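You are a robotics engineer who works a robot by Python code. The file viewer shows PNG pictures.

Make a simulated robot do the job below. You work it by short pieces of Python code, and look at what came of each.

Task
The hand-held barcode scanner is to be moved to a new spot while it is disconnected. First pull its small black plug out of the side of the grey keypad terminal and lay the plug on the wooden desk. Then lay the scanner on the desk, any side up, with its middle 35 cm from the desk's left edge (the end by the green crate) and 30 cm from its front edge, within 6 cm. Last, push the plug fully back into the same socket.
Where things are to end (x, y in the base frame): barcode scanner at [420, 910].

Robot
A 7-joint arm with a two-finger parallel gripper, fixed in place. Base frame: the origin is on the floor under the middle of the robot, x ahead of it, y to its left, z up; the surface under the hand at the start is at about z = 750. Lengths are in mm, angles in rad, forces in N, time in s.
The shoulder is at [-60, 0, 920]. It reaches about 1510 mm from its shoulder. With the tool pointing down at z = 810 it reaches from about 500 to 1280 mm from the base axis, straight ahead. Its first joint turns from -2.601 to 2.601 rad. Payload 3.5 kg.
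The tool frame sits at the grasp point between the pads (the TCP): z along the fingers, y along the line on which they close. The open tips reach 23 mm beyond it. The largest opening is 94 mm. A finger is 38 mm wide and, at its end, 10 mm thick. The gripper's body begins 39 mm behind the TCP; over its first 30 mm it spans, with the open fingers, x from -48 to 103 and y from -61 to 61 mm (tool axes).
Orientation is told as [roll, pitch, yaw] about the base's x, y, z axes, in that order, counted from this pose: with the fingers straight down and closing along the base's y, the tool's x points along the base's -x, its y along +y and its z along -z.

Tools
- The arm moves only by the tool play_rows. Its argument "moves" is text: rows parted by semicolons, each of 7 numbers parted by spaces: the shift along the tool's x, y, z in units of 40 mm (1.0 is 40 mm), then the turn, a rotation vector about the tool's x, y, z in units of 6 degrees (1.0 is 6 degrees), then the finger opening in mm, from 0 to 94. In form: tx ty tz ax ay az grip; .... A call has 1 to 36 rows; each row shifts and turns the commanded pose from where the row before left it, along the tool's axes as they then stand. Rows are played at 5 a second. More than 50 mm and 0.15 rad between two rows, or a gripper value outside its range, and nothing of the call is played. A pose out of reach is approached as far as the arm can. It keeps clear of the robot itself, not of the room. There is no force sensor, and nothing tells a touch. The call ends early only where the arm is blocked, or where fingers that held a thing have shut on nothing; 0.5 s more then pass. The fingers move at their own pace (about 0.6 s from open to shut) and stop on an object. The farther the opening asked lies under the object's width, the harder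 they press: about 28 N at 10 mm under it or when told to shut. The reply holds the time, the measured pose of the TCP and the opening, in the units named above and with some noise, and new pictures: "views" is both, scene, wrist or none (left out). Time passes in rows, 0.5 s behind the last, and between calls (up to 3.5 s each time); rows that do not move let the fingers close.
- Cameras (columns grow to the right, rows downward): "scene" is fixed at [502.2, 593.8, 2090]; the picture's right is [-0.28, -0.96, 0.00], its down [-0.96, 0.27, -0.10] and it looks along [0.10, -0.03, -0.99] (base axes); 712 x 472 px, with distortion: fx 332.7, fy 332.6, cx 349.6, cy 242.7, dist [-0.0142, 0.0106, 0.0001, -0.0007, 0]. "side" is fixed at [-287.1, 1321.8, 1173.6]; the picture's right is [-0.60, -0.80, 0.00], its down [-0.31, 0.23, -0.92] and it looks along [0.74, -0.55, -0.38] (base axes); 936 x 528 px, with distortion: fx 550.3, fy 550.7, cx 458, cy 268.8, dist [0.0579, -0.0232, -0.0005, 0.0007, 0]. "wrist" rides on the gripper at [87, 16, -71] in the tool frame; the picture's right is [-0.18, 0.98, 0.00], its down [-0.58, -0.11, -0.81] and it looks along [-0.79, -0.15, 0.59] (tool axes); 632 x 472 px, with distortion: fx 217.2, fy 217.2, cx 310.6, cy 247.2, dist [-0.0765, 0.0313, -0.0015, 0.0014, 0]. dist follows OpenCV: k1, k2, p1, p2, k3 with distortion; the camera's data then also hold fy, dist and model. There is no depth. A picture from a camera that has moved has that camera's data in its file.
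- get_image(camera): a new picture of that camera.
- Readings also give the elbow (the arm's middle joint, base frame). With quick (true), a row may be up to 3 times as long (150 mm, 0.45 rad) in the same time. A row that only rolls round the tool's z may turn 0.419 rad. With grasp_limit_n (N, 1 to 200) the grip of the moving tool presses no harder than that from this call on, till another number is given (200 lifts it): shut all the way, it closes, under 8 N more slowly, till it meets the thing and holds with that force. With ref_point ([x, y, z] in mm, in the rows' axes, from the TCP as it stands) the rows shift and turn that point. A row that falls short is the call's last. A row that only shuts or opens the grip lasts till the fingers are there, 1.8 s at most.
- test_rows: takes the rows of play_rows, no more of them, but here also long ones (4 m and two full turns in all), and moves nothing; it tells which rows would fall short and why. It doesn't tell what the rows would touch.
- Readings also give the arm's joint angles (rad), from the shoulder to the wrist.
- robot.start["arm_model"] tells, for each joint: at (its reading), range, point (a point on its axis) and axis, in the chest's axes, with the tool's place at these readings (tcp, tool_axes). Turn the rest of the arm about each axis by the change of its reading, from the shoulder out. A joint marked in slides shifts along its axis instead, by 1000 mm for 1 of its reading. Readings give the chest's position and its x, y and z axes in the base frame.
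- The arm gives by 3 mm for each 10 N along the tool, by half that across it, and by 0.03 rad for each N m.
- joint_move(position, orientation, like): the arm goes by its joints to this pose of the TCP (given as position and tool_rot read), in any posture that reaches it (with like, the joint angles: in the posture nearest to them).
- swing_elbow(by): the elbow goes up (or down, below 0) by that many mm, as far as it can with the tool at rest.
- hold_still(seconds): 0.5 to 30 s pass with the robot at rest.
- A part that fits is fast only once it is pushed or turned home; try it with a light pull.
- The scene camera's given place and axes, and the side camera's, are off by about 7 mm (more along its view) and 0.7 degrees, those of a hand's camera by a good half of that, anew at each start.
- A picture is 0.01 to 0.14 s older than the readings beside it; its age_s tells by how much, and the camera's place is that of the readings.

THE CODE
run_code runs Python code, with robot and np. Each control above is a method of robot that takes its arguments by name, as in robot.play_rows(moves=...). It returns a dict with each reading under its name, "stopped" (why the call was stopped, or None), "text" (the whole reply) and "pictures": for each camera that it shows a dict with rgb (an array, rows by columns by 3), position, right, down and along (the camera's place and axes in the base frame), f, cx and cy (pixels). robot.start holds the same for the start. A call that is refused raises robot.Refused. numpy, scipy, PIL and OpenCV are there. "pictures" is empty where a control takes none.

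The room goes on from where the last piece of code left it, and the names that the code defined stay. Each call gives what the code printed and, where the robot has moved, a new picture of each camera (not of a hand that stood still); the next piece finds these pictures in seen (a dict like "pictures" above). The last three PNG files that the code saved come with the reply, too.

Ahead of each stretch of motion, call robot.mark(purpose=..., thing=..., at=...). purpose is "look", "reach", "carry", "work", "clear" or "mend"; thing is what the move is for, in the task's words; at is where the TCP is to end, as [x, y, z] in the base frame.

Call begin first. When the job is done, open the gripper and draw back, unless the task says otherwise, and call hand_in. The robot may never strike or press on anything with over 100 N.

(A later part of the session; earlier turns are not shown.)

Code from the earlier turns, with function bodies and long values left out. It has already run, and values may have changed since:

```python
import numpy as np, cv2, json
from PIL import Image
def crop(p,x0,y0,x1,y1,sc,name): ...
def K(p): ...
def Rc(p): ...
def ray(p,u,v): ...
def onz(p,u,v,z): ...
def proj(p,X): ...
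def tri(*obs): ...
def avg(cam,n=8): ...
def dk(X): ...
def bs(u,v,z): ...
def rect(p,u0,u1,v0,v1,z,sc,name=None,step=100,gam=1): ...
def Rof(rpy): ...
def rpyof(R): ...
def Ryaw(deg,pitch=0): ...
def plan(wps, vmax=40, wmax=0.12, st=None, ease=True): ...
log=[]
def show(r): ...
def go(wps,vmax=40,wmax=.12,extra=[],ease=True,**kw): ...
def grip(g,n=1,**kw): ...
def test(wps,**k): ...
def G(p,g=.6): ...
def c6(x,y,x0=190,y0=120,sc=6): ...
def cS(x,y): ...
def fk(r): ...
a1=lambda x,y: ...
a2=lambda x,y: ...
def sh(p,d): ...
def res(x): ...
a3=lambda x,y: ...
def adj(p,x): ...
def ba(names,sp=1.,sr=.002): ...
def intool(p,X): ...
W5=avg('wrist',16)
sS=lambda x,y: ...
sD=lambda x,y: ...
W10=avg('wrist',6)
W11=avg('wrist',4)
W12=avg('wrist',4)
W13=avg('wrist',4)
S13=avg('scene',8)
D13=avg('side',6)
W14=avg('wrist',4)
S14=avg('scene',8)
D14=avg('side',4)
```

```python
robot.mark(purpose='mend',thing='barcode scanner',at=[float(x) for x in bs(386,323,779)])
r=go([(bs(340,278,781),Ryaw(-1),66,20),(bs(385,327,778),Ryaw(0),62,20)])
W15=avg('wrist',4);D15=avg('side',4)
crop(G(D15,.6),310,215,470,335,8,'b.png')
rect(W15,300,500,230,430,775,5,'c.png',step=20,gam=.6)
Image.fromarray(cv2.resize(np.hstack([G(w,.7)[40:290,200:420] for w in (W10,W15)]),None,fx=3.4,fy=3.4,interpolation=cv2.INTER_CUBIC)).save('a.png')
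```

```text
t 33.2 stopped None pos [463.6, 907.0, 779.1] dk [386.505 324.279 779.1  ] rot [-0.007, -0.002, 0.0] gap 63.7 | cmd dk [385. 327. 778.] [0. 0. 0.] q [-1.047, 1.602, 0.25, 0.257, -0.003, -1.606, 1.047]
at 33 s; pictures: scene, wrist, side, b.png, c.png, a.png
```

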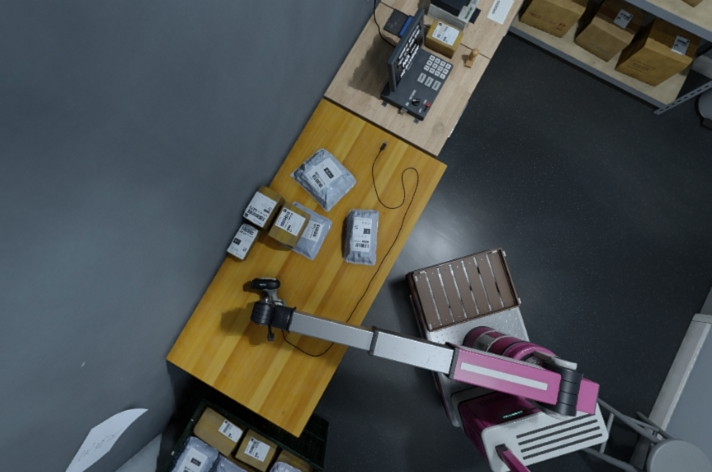

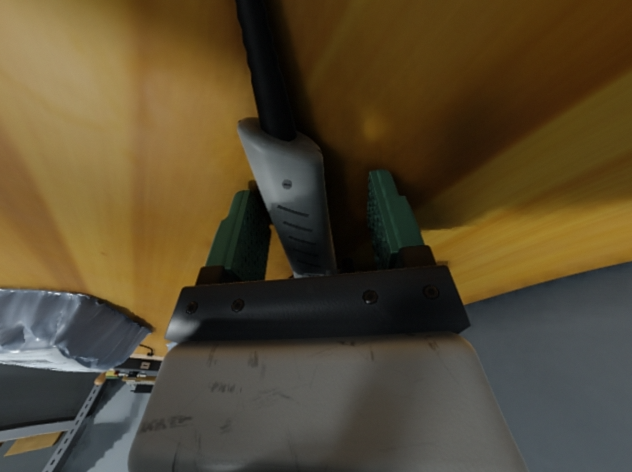

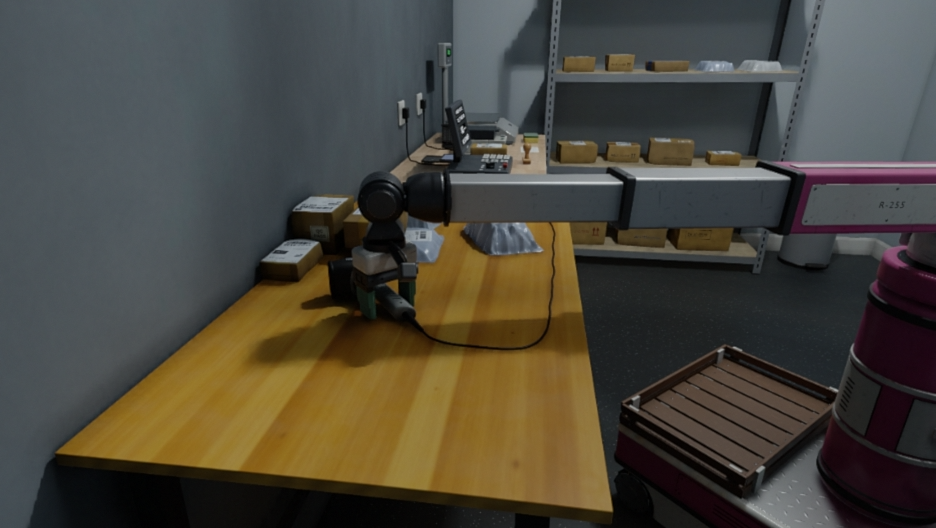

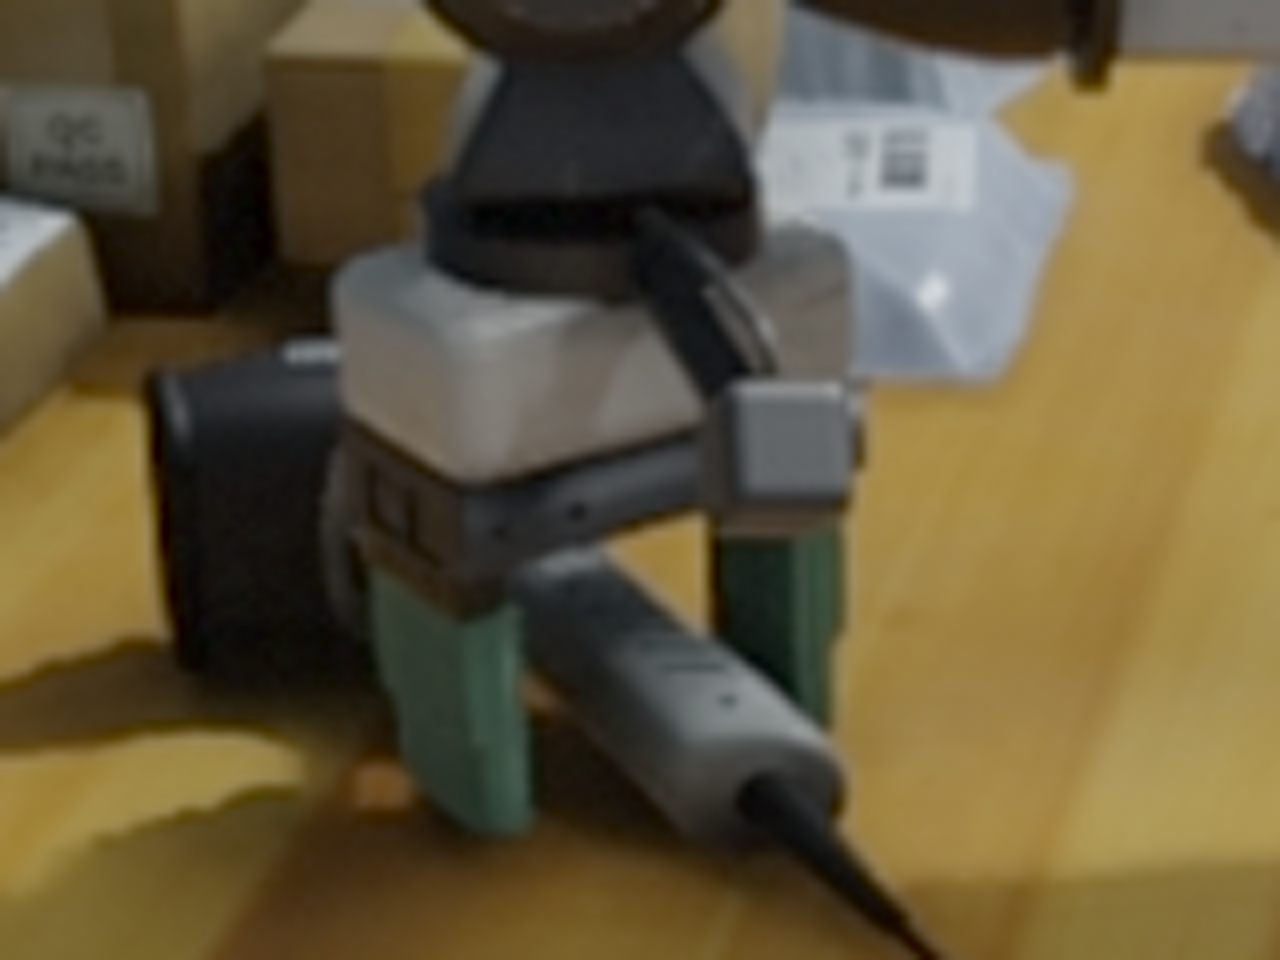

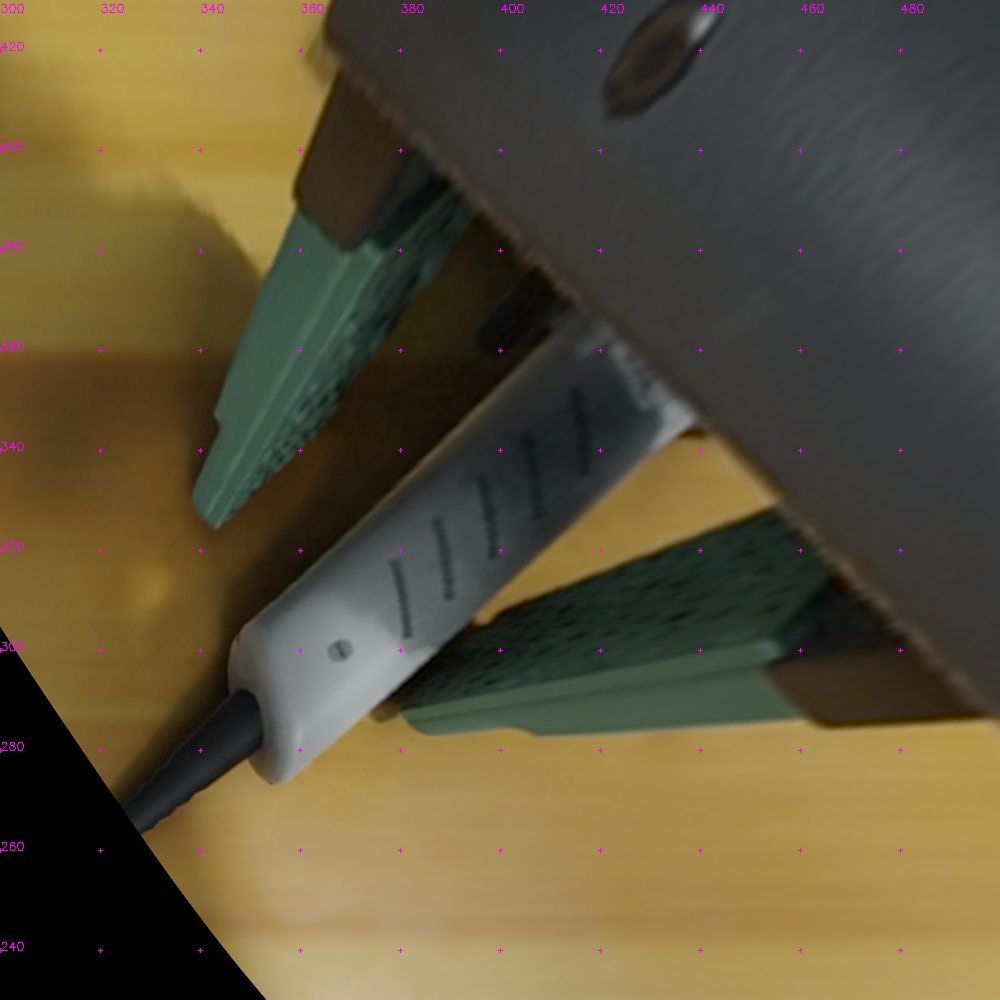

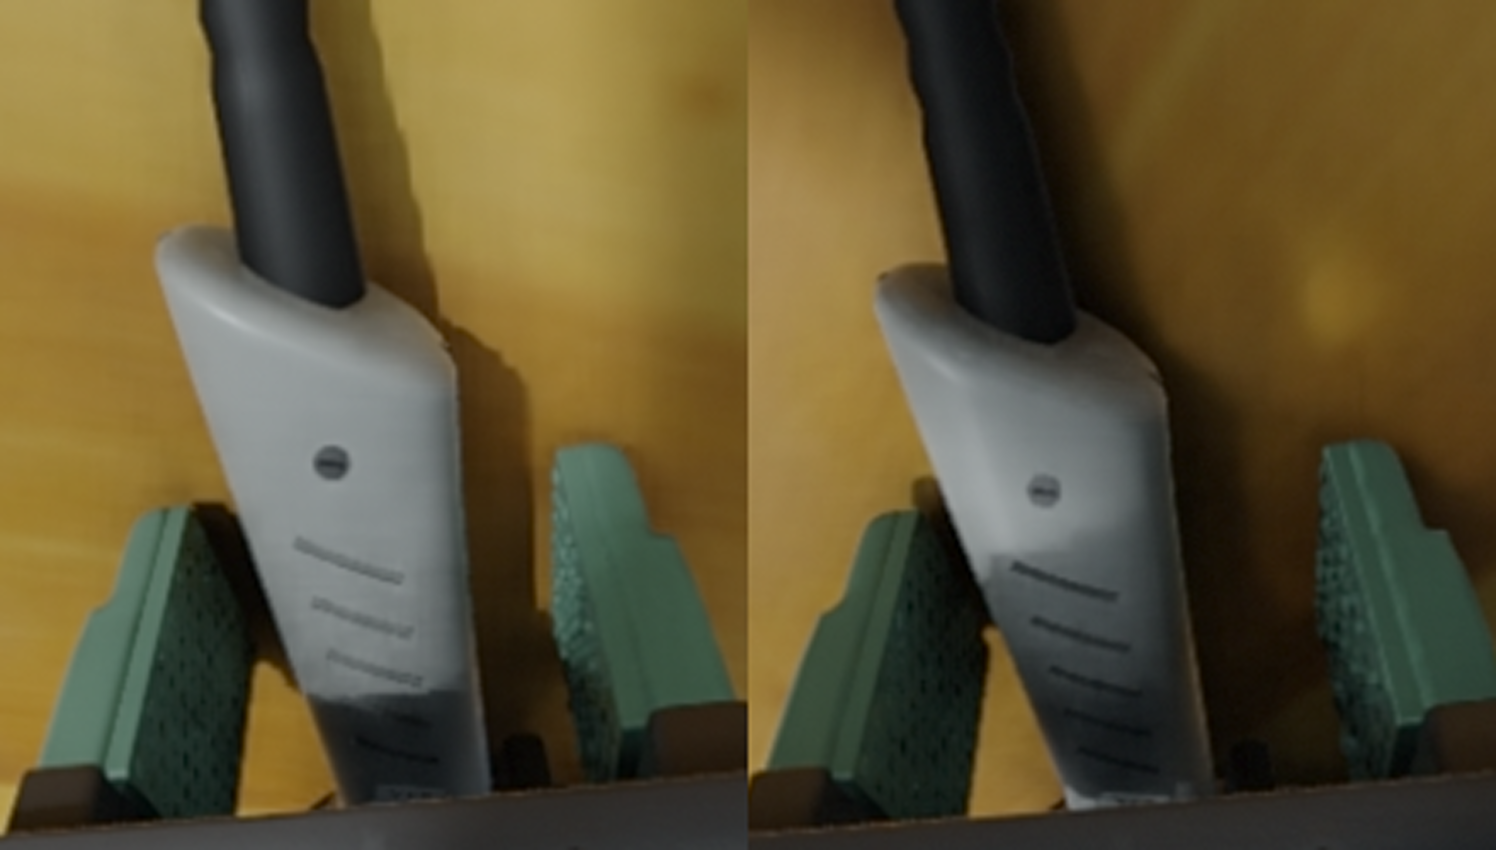

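```python
r=go([(bs(394.5,331.5,778),Ryaw(0),50,20)],extra=['0 0 0 0 0 0 25'])
W16=avg('wrist',4)
robot.mark(purpose='mend',thing='barcode scanner',at=[float(x) for x in bs(325,254,779)])
r=go([(bs(386,323,790),Ryaw(0),25,16),(bs(332,264,790),Ryaw(0),25,24),(bs(324,256,778.5),Ryaw(0),25,12)])
W17=avg('wrist',4);D17=avg('side',4);S17=avg('scene',4)
crop(G(D17,.6),330,235,490,355,8,'b.png')
rect(S17,200,500,130,460,765,3,'c.png',step=20)
Image.fromarray(cv2.resize(np.hstack([G(w,.7)[20:290,200:420] for w in (W16,W17)]),None,fx=3.4,fy=3.4,interpolation=cv2.INTER_CUBIC)).save('a.png')
```

```text
t 33.9 stopped None pos [472.9, 904.5, 779.7] dk [394.848 329.087 779.7  ] rot [0.003, -0.006, -0.003] gap 33.2 | cmd dk [394.5 331.5 778. ] [0. 0. 0.] q [-1.038, 1.602, 0.251, 0.257, -0.002, -1.597, 1.042]
t 36.3 stopped None pos [369.1, 898.8, 780.6] dk [325.481 251.659 780.6  ] rot [-0.003, -0.004, 0.0] gap 33.1 | cmd dk [324.  256.  778.5] [0. 0. 0.] q [-1.126, 1.606, 0.225, 0.232, -0.005, -1.602, 1.124]
at 36 s; pictures: scene, wrist, side, b.png, c.png, a.png
```

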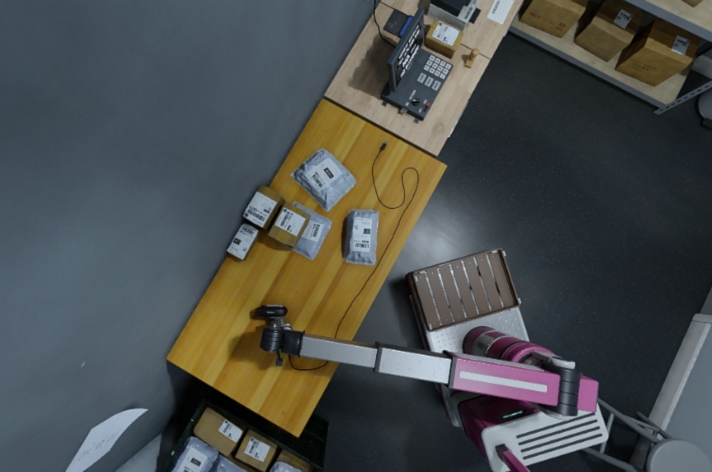

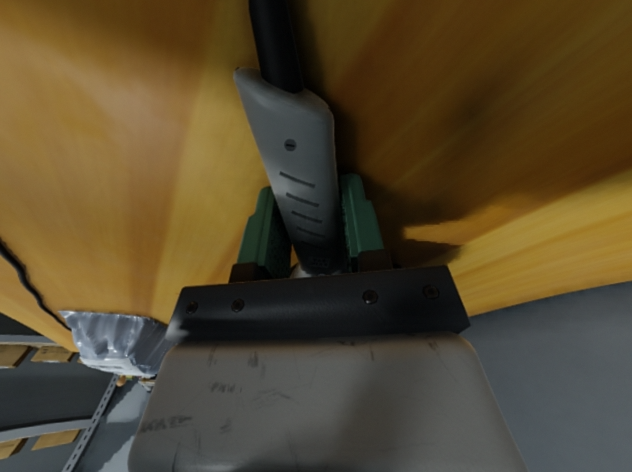

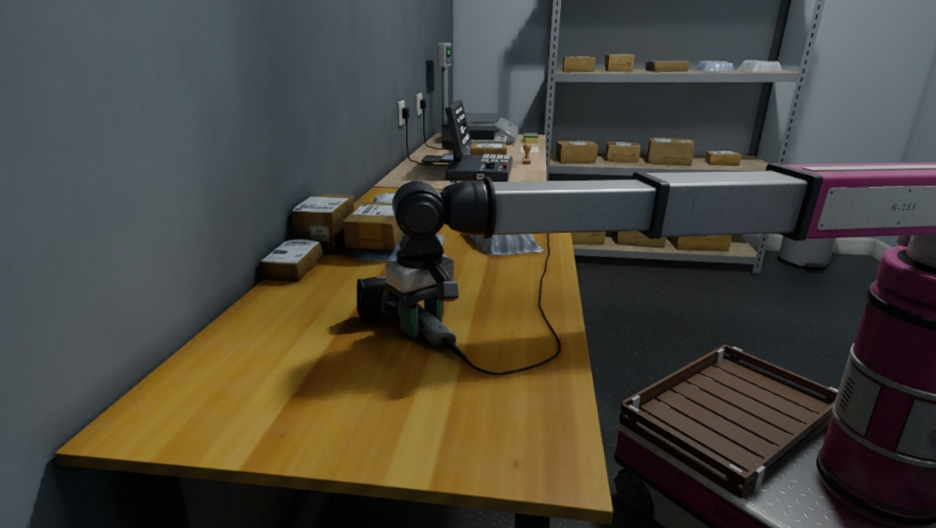

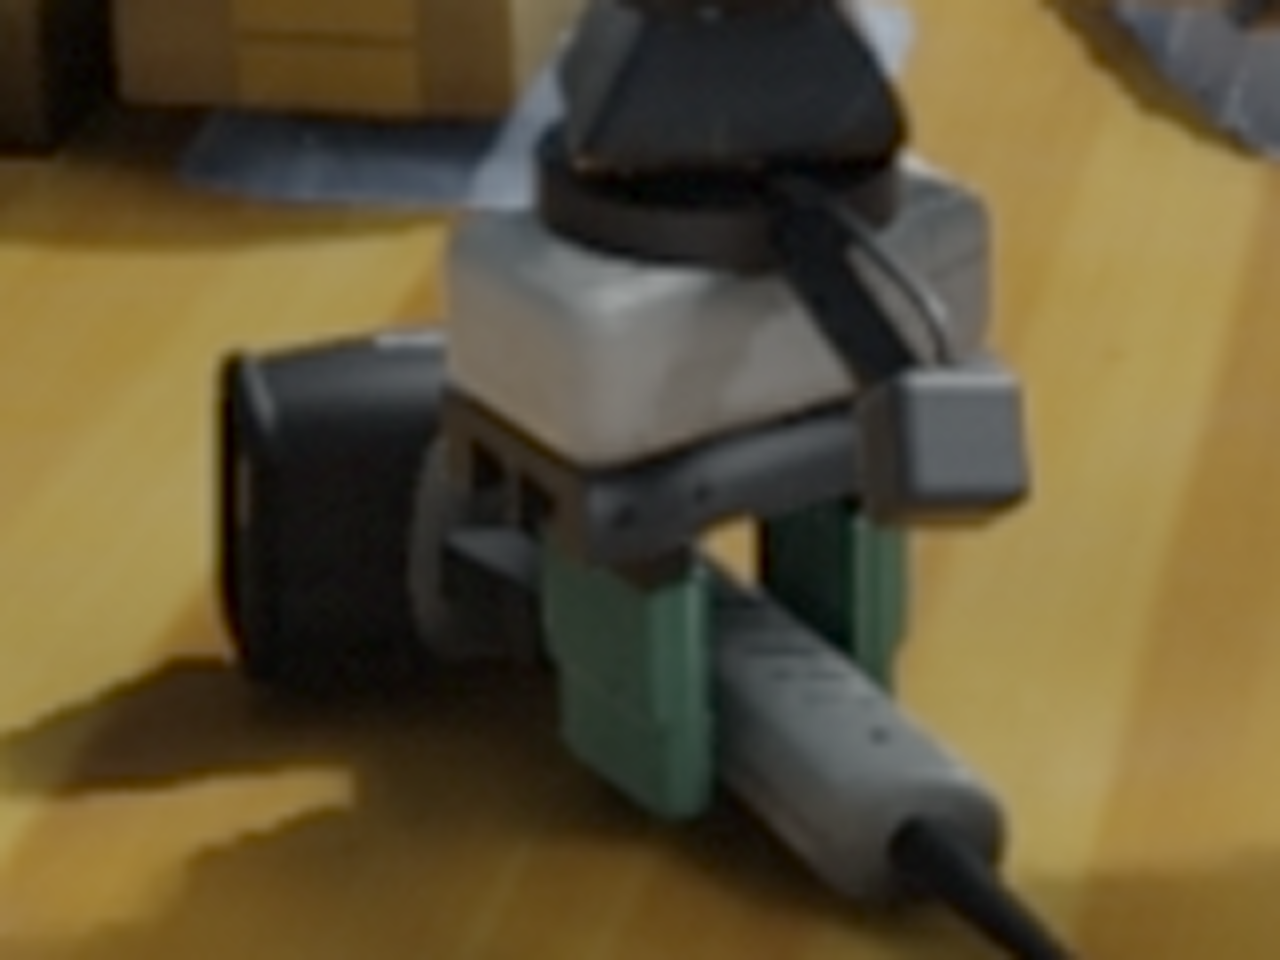

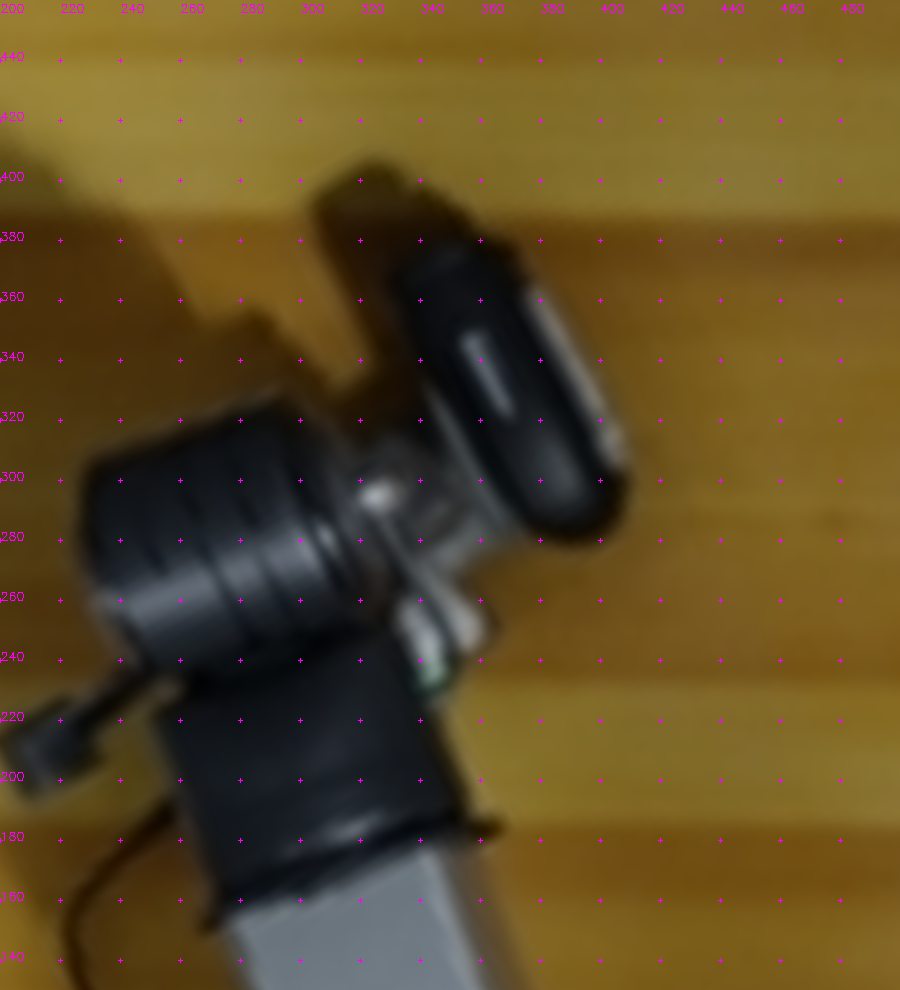

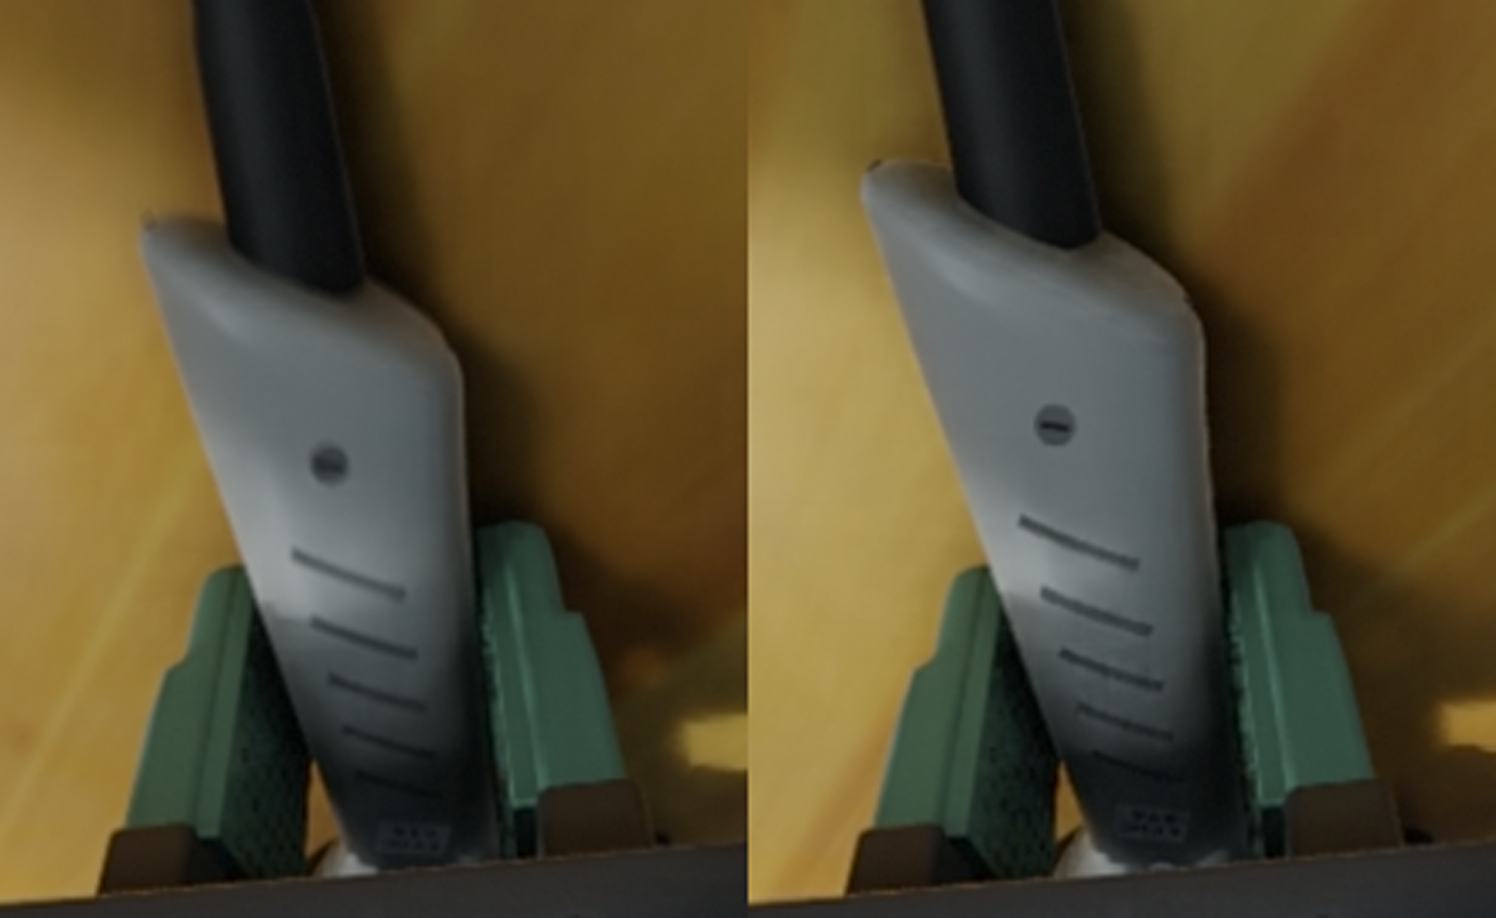

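```python
robot.mark(purpose='clear',thing='barcode scanner',at=[float(x) for x in bs(322,250,860)])
r=grip(62)
rows,e=plan([(bs(320,252,860),Ryaw(0),62,30),(bs(430,245,915),Ryaw(-5),58),(bs(1020,255,915),Ryaw(-42),44),(bs(1160,267,830),Ryaw(-45),40)],vmax=46)
print(len(rows))
robot.mark(purpose='reach',thing='small black plug',at=[float(x) for x in bs(1168,266,773)])
r=go([(bs(320,252,860),Ryaw(0),62,30),(bs(430,245,915),Ryaw(-5),58),(bs(1020,255,915),Ryaw(-42),44),(bs(1160,267,830),Ryaw(-45),40,36)],vmax=46)
W18=avg('wrist',8);D18=avg('side',4);S18=avg('scene',6)
rect(S18,-50,1500,-100,700,742,.9,'a.png')
rect(W18,1120,1260,210,330,754,8,'b.png',step=10,gam=.5)
rect(S18,200,500,130,460,770,3,'c.png',step=20)
```

```text
t 37.0 stopped None pos [369.8, 899.5, 778.4] dk [325.481 252.649 778.4  ] rot [-0.003, -0.003, 0.002] gap 62.4 | cmd dk [324.  256.  778.5] [0. 0. 0.] q [-1.124, 1.604, 0.225, 0.232, -0.003, -1.602, 1.122]
24
t 42.5 stopped None pos [968.9, 317.2, 831.3] dk [1160.857  264.529  831.3  ] rot [-0.001, 0.001, -0.781] gap 40.2 | cmd dk [1160.  267.  830.] [ 0.     0.    -0.785] q [-0.298, 1.649, 0.267, 0.272, 0.003, -1.649, 1.077]
at 43 s; pictures: scene, wrist, side, a.png, b.png, c.png
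```

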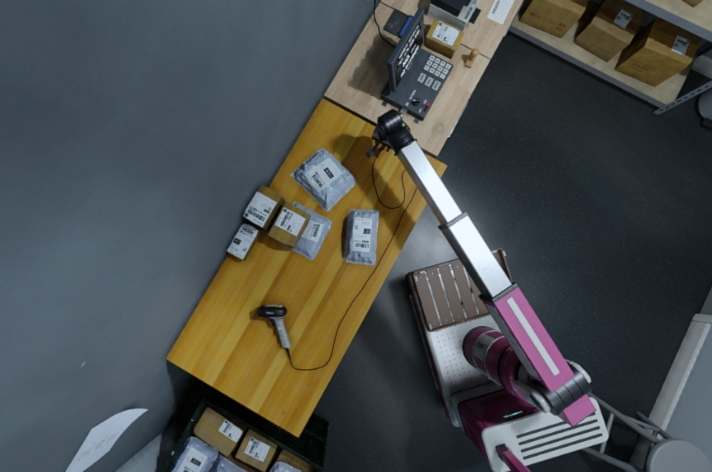

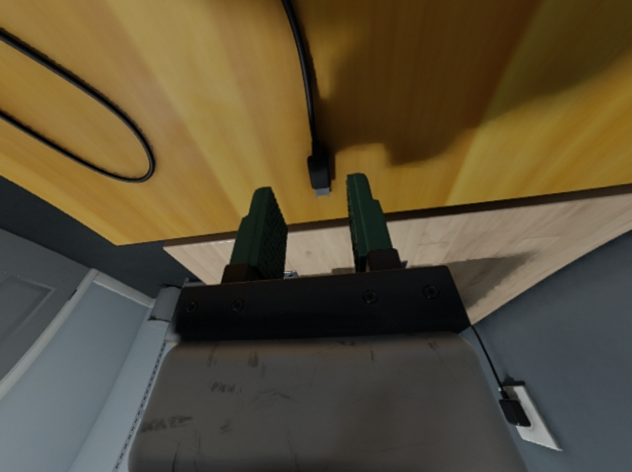

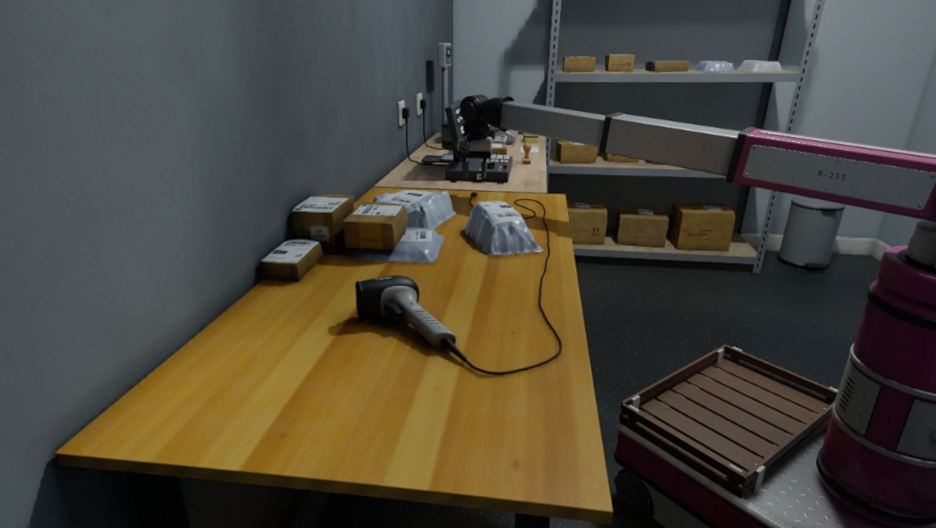

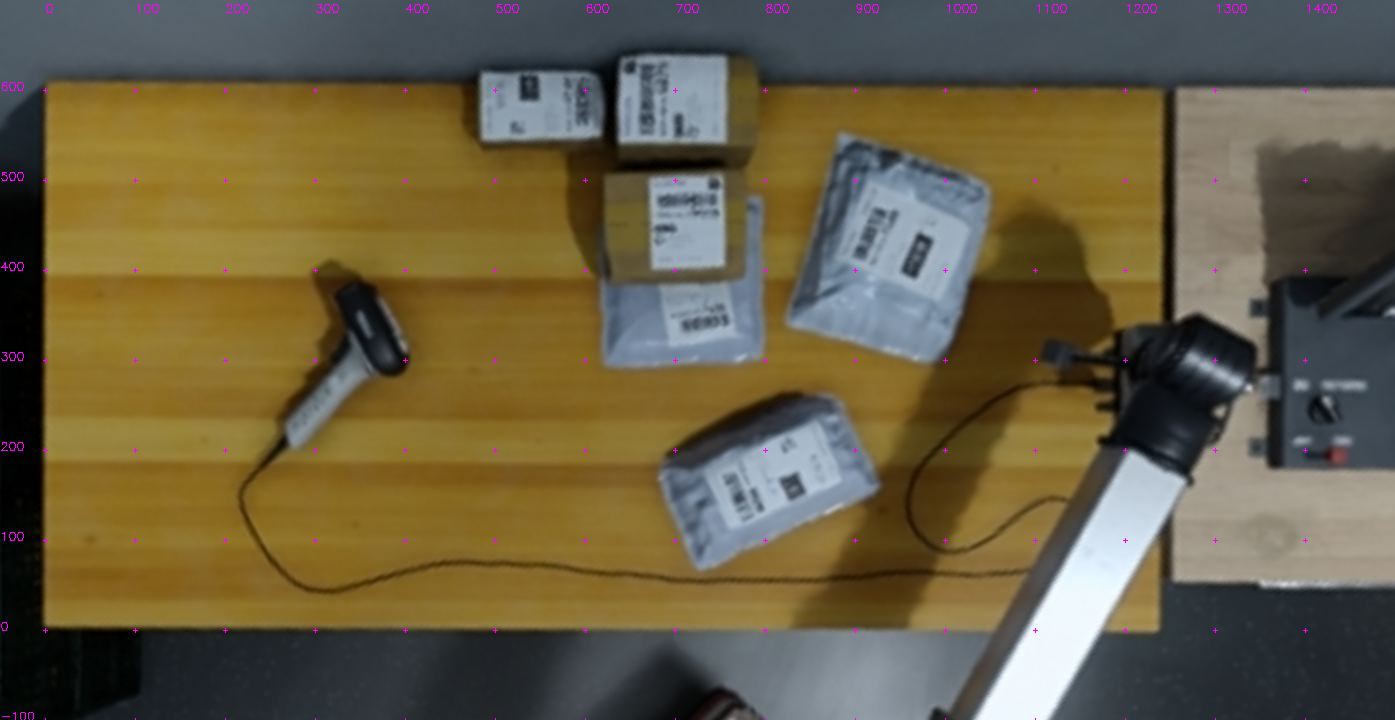

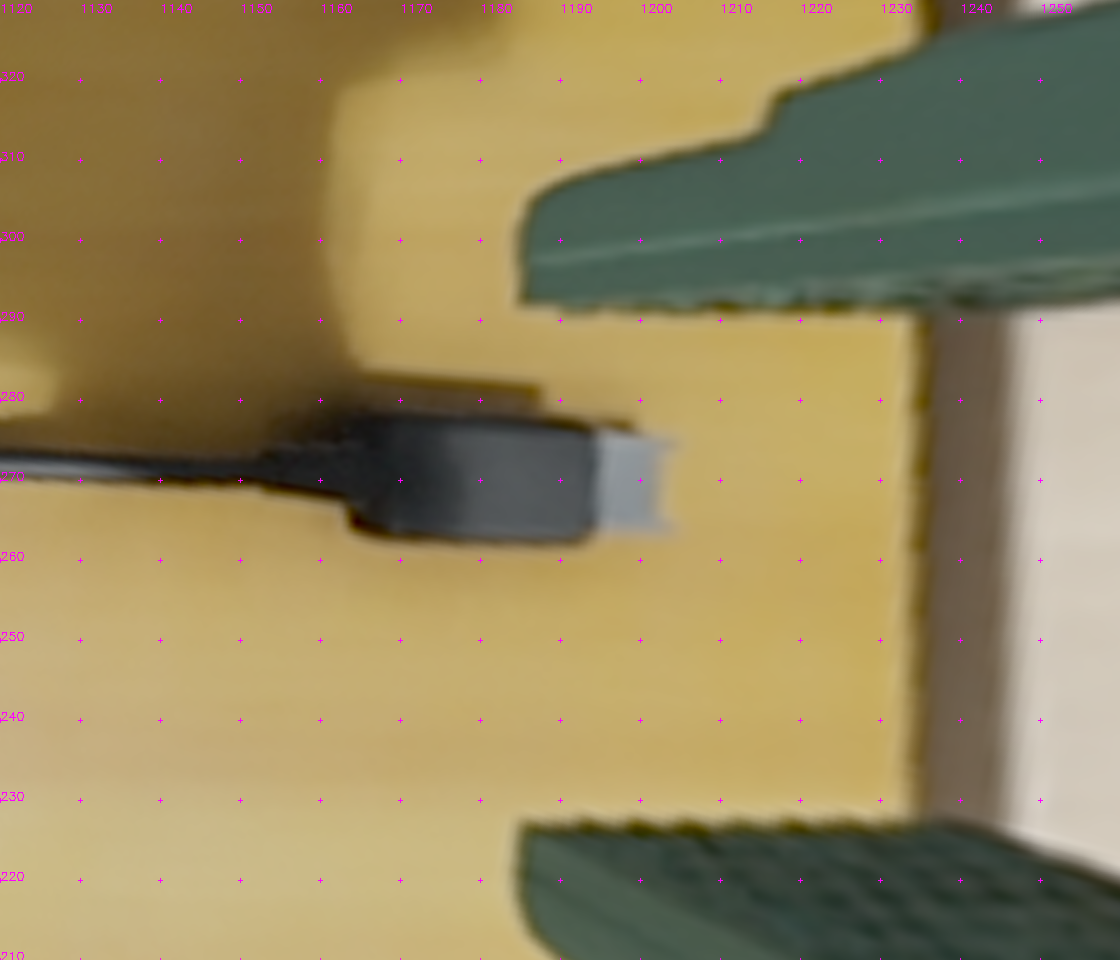

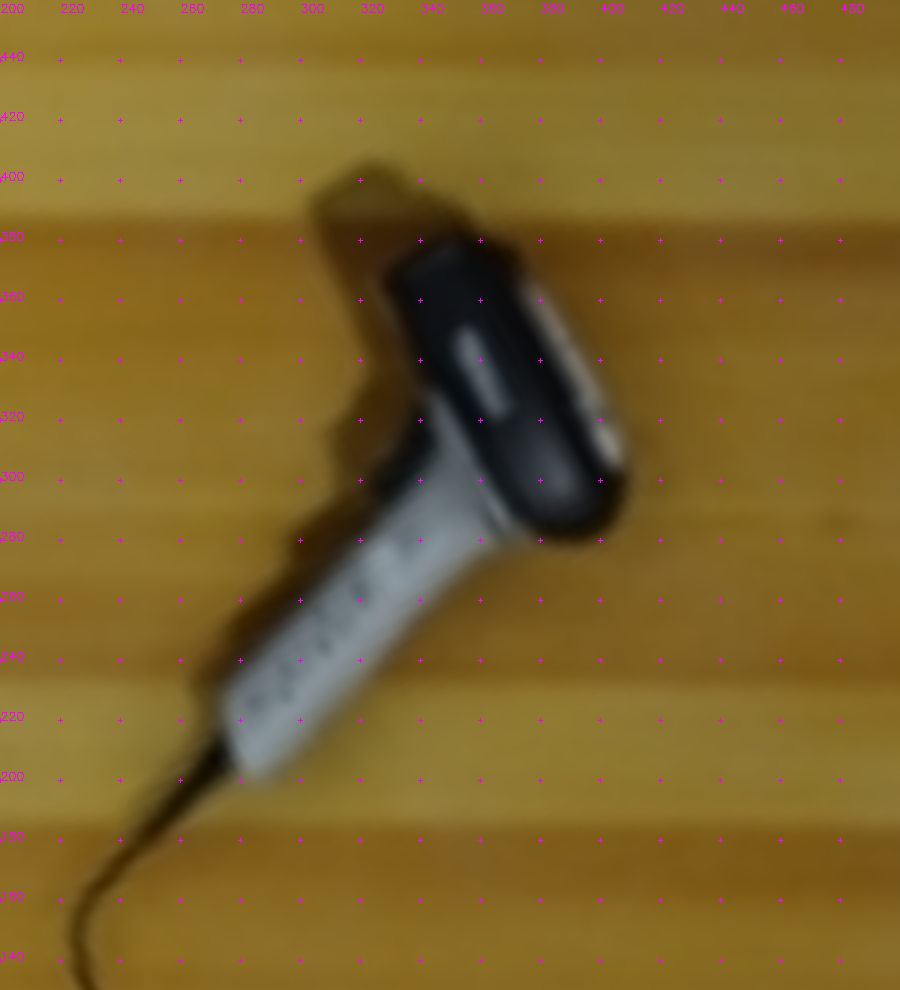

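```python
X=bs(1194.5,269.3,754); t=intool(W18,X); print(t, dk(W18['position']))
du=-(t[0]+23.5); dv=t[1]+0.7-1.5
print(du,dv)
robot.mark(purpose='reach',thing='small black plug',at=[float(x) for x in bs(1160+du,265+dv,772)])
r=go([(bs(1160+du,267+dv,790),Ryaw(-46.5),36,18),(bs(1160+du,267+dv,769.5),Ryaw(-46.5),34,10)])
W19=avg('wrist',12)
print(dk(W19['position']))
crop(G(W19,.45),240,150,390,280,8,'a.png')
```

```text
[-31.417   2.709  79.241] [1076.075  281.711  904.3  ]
7.917336553519704 1.9090518805273247
t 44.8 stopped None pos [976.7, 313.2, 773.1] dk [1169.201  267.216  773.1  ] rot [-0.002, 0.001, -0.808] gap 34.3 | cmd dk [1167.917  268.909  769.5  ] [ 0.     0.    -0.812] q [-0.293, 1.595, 0.269, 0.274, 0.0, -1.595, 1.101]
[1083.075  287.58   844.2  ]
at 45 s; pictures: scene, wrist, side, a.png
```

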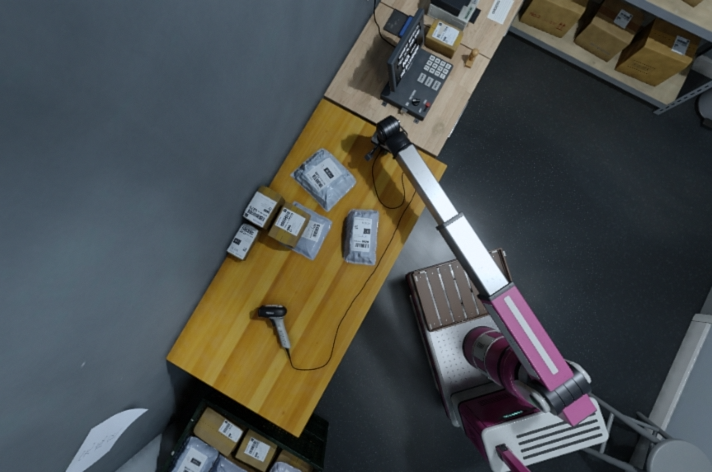

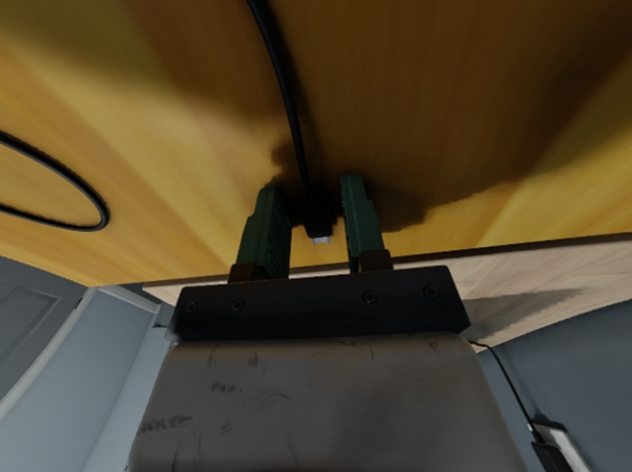

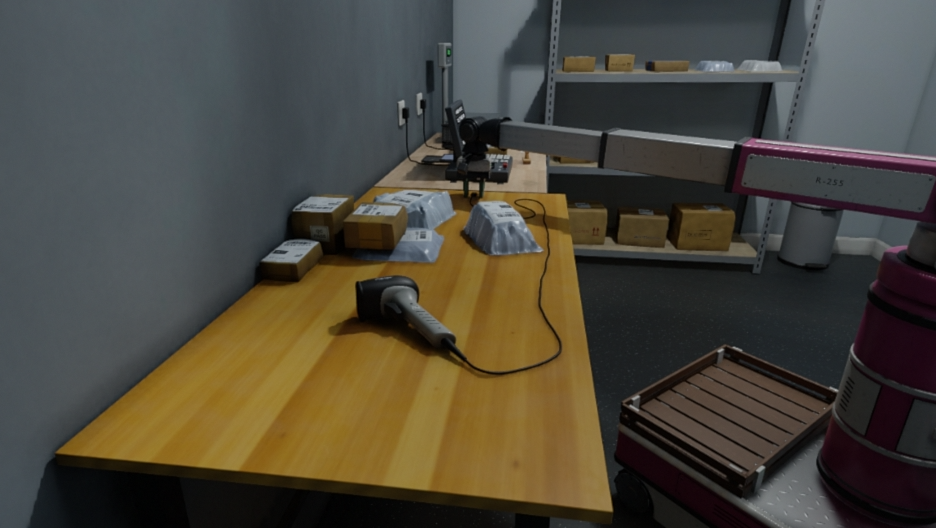

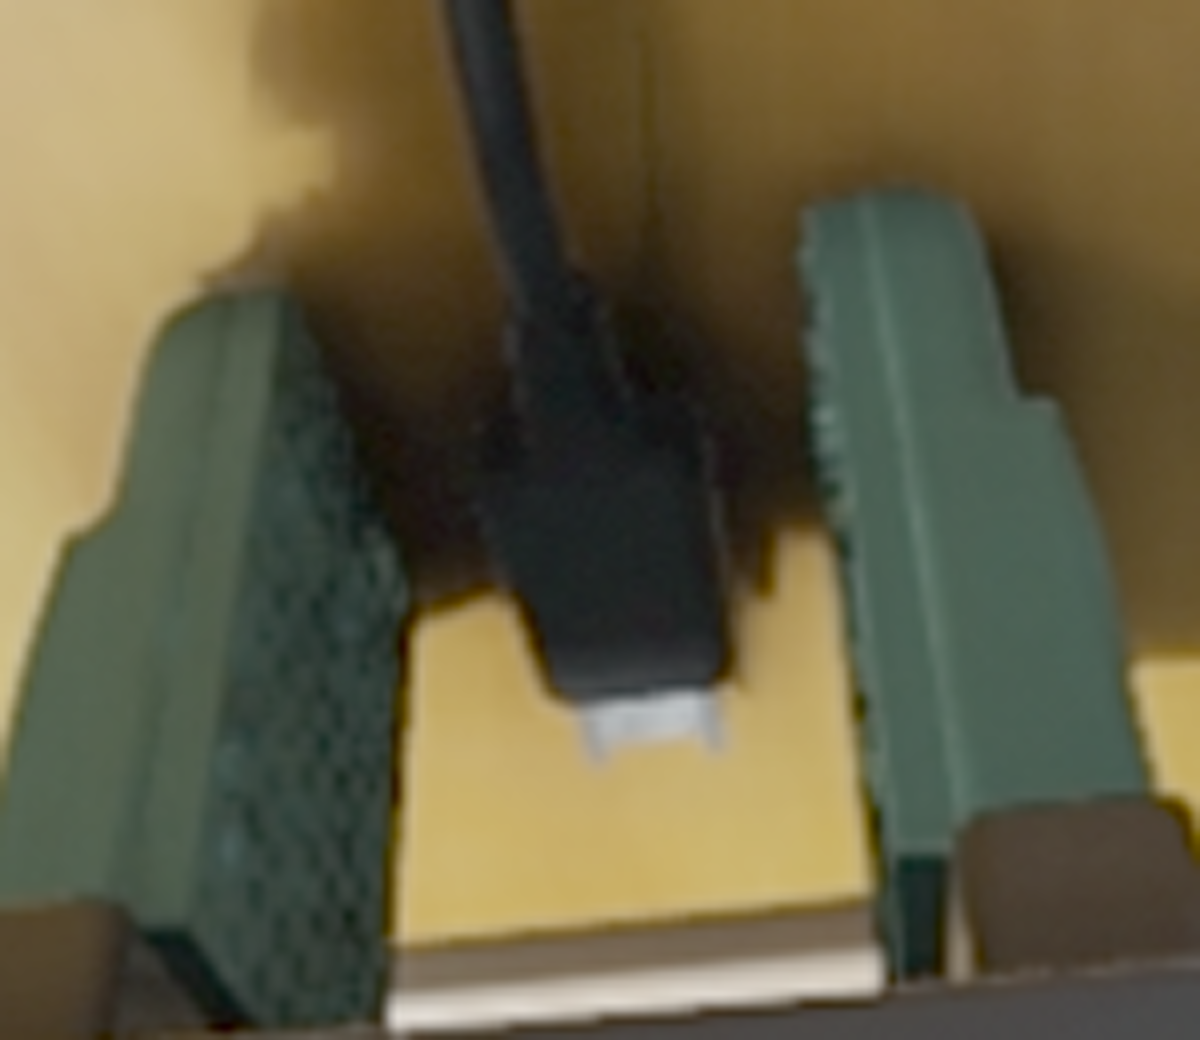

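```python
r=grip(0)
W20=avg('wrist',12)
assert 13<r['finger_gap']<19
robot.mark(purpose='carry',thing='small black plug',at=[float(x) for x in bs(1295,266,792)])
r=go([(bs(1180,268.5,792),Ryaw(-46),0,12),(bs(1270,267,794),Ryaw(-45),0,24),(bs(1294,267,789.5),Ryaw(-45),0,12)])
W21=avg('wrist',16)
print(dk(W21['position']))
crop(G(W21,.45),240,150,390,280,8,'a.png')
def side_by(ws,x0,y0,x1,y1,sc,name,g=.55):
    Image.fromarray(np.hstack([cv2.resize(G(w,g)[y0:y1,x0:x1],None,fx=sc,fy=sc,interpolation=cv2.INTER_CUBIC) for w in ws])).save(name)
side_by([W5,W20,W21],298,190,338,280,12,'b.png')
```

```text
t 45.6 stopped None pos [976.6, 313.7, 773.1] dk [1168.777  267.498  773.1  ] rot [-0.002, 0.001, -0.808] gap 15.9 | cmd dk [1167.917  268.909  769.5  ] [ 0.     0.    -0.812] q [-0.293, 1.595, 0.269, 0.274, 0.0, -1.595, 1.101]
t 48.0 stopped None pos [1065.7, 223.2, 791.3] dk [1295.773  266.509  791.3  ] rot [-0.001, 0.0, -0.79] gap 15.9 | cmd dk [1294.   267.   789.5] [ 0.     0.    -0.785] q [-0.195, 1.611, 0.302, 0.307, -0.002, -1.611, 0.984]
[1209.718  284.964  864.2  ]
at 48 s; pictures: scene, wrist, side, a.png, b.png
```

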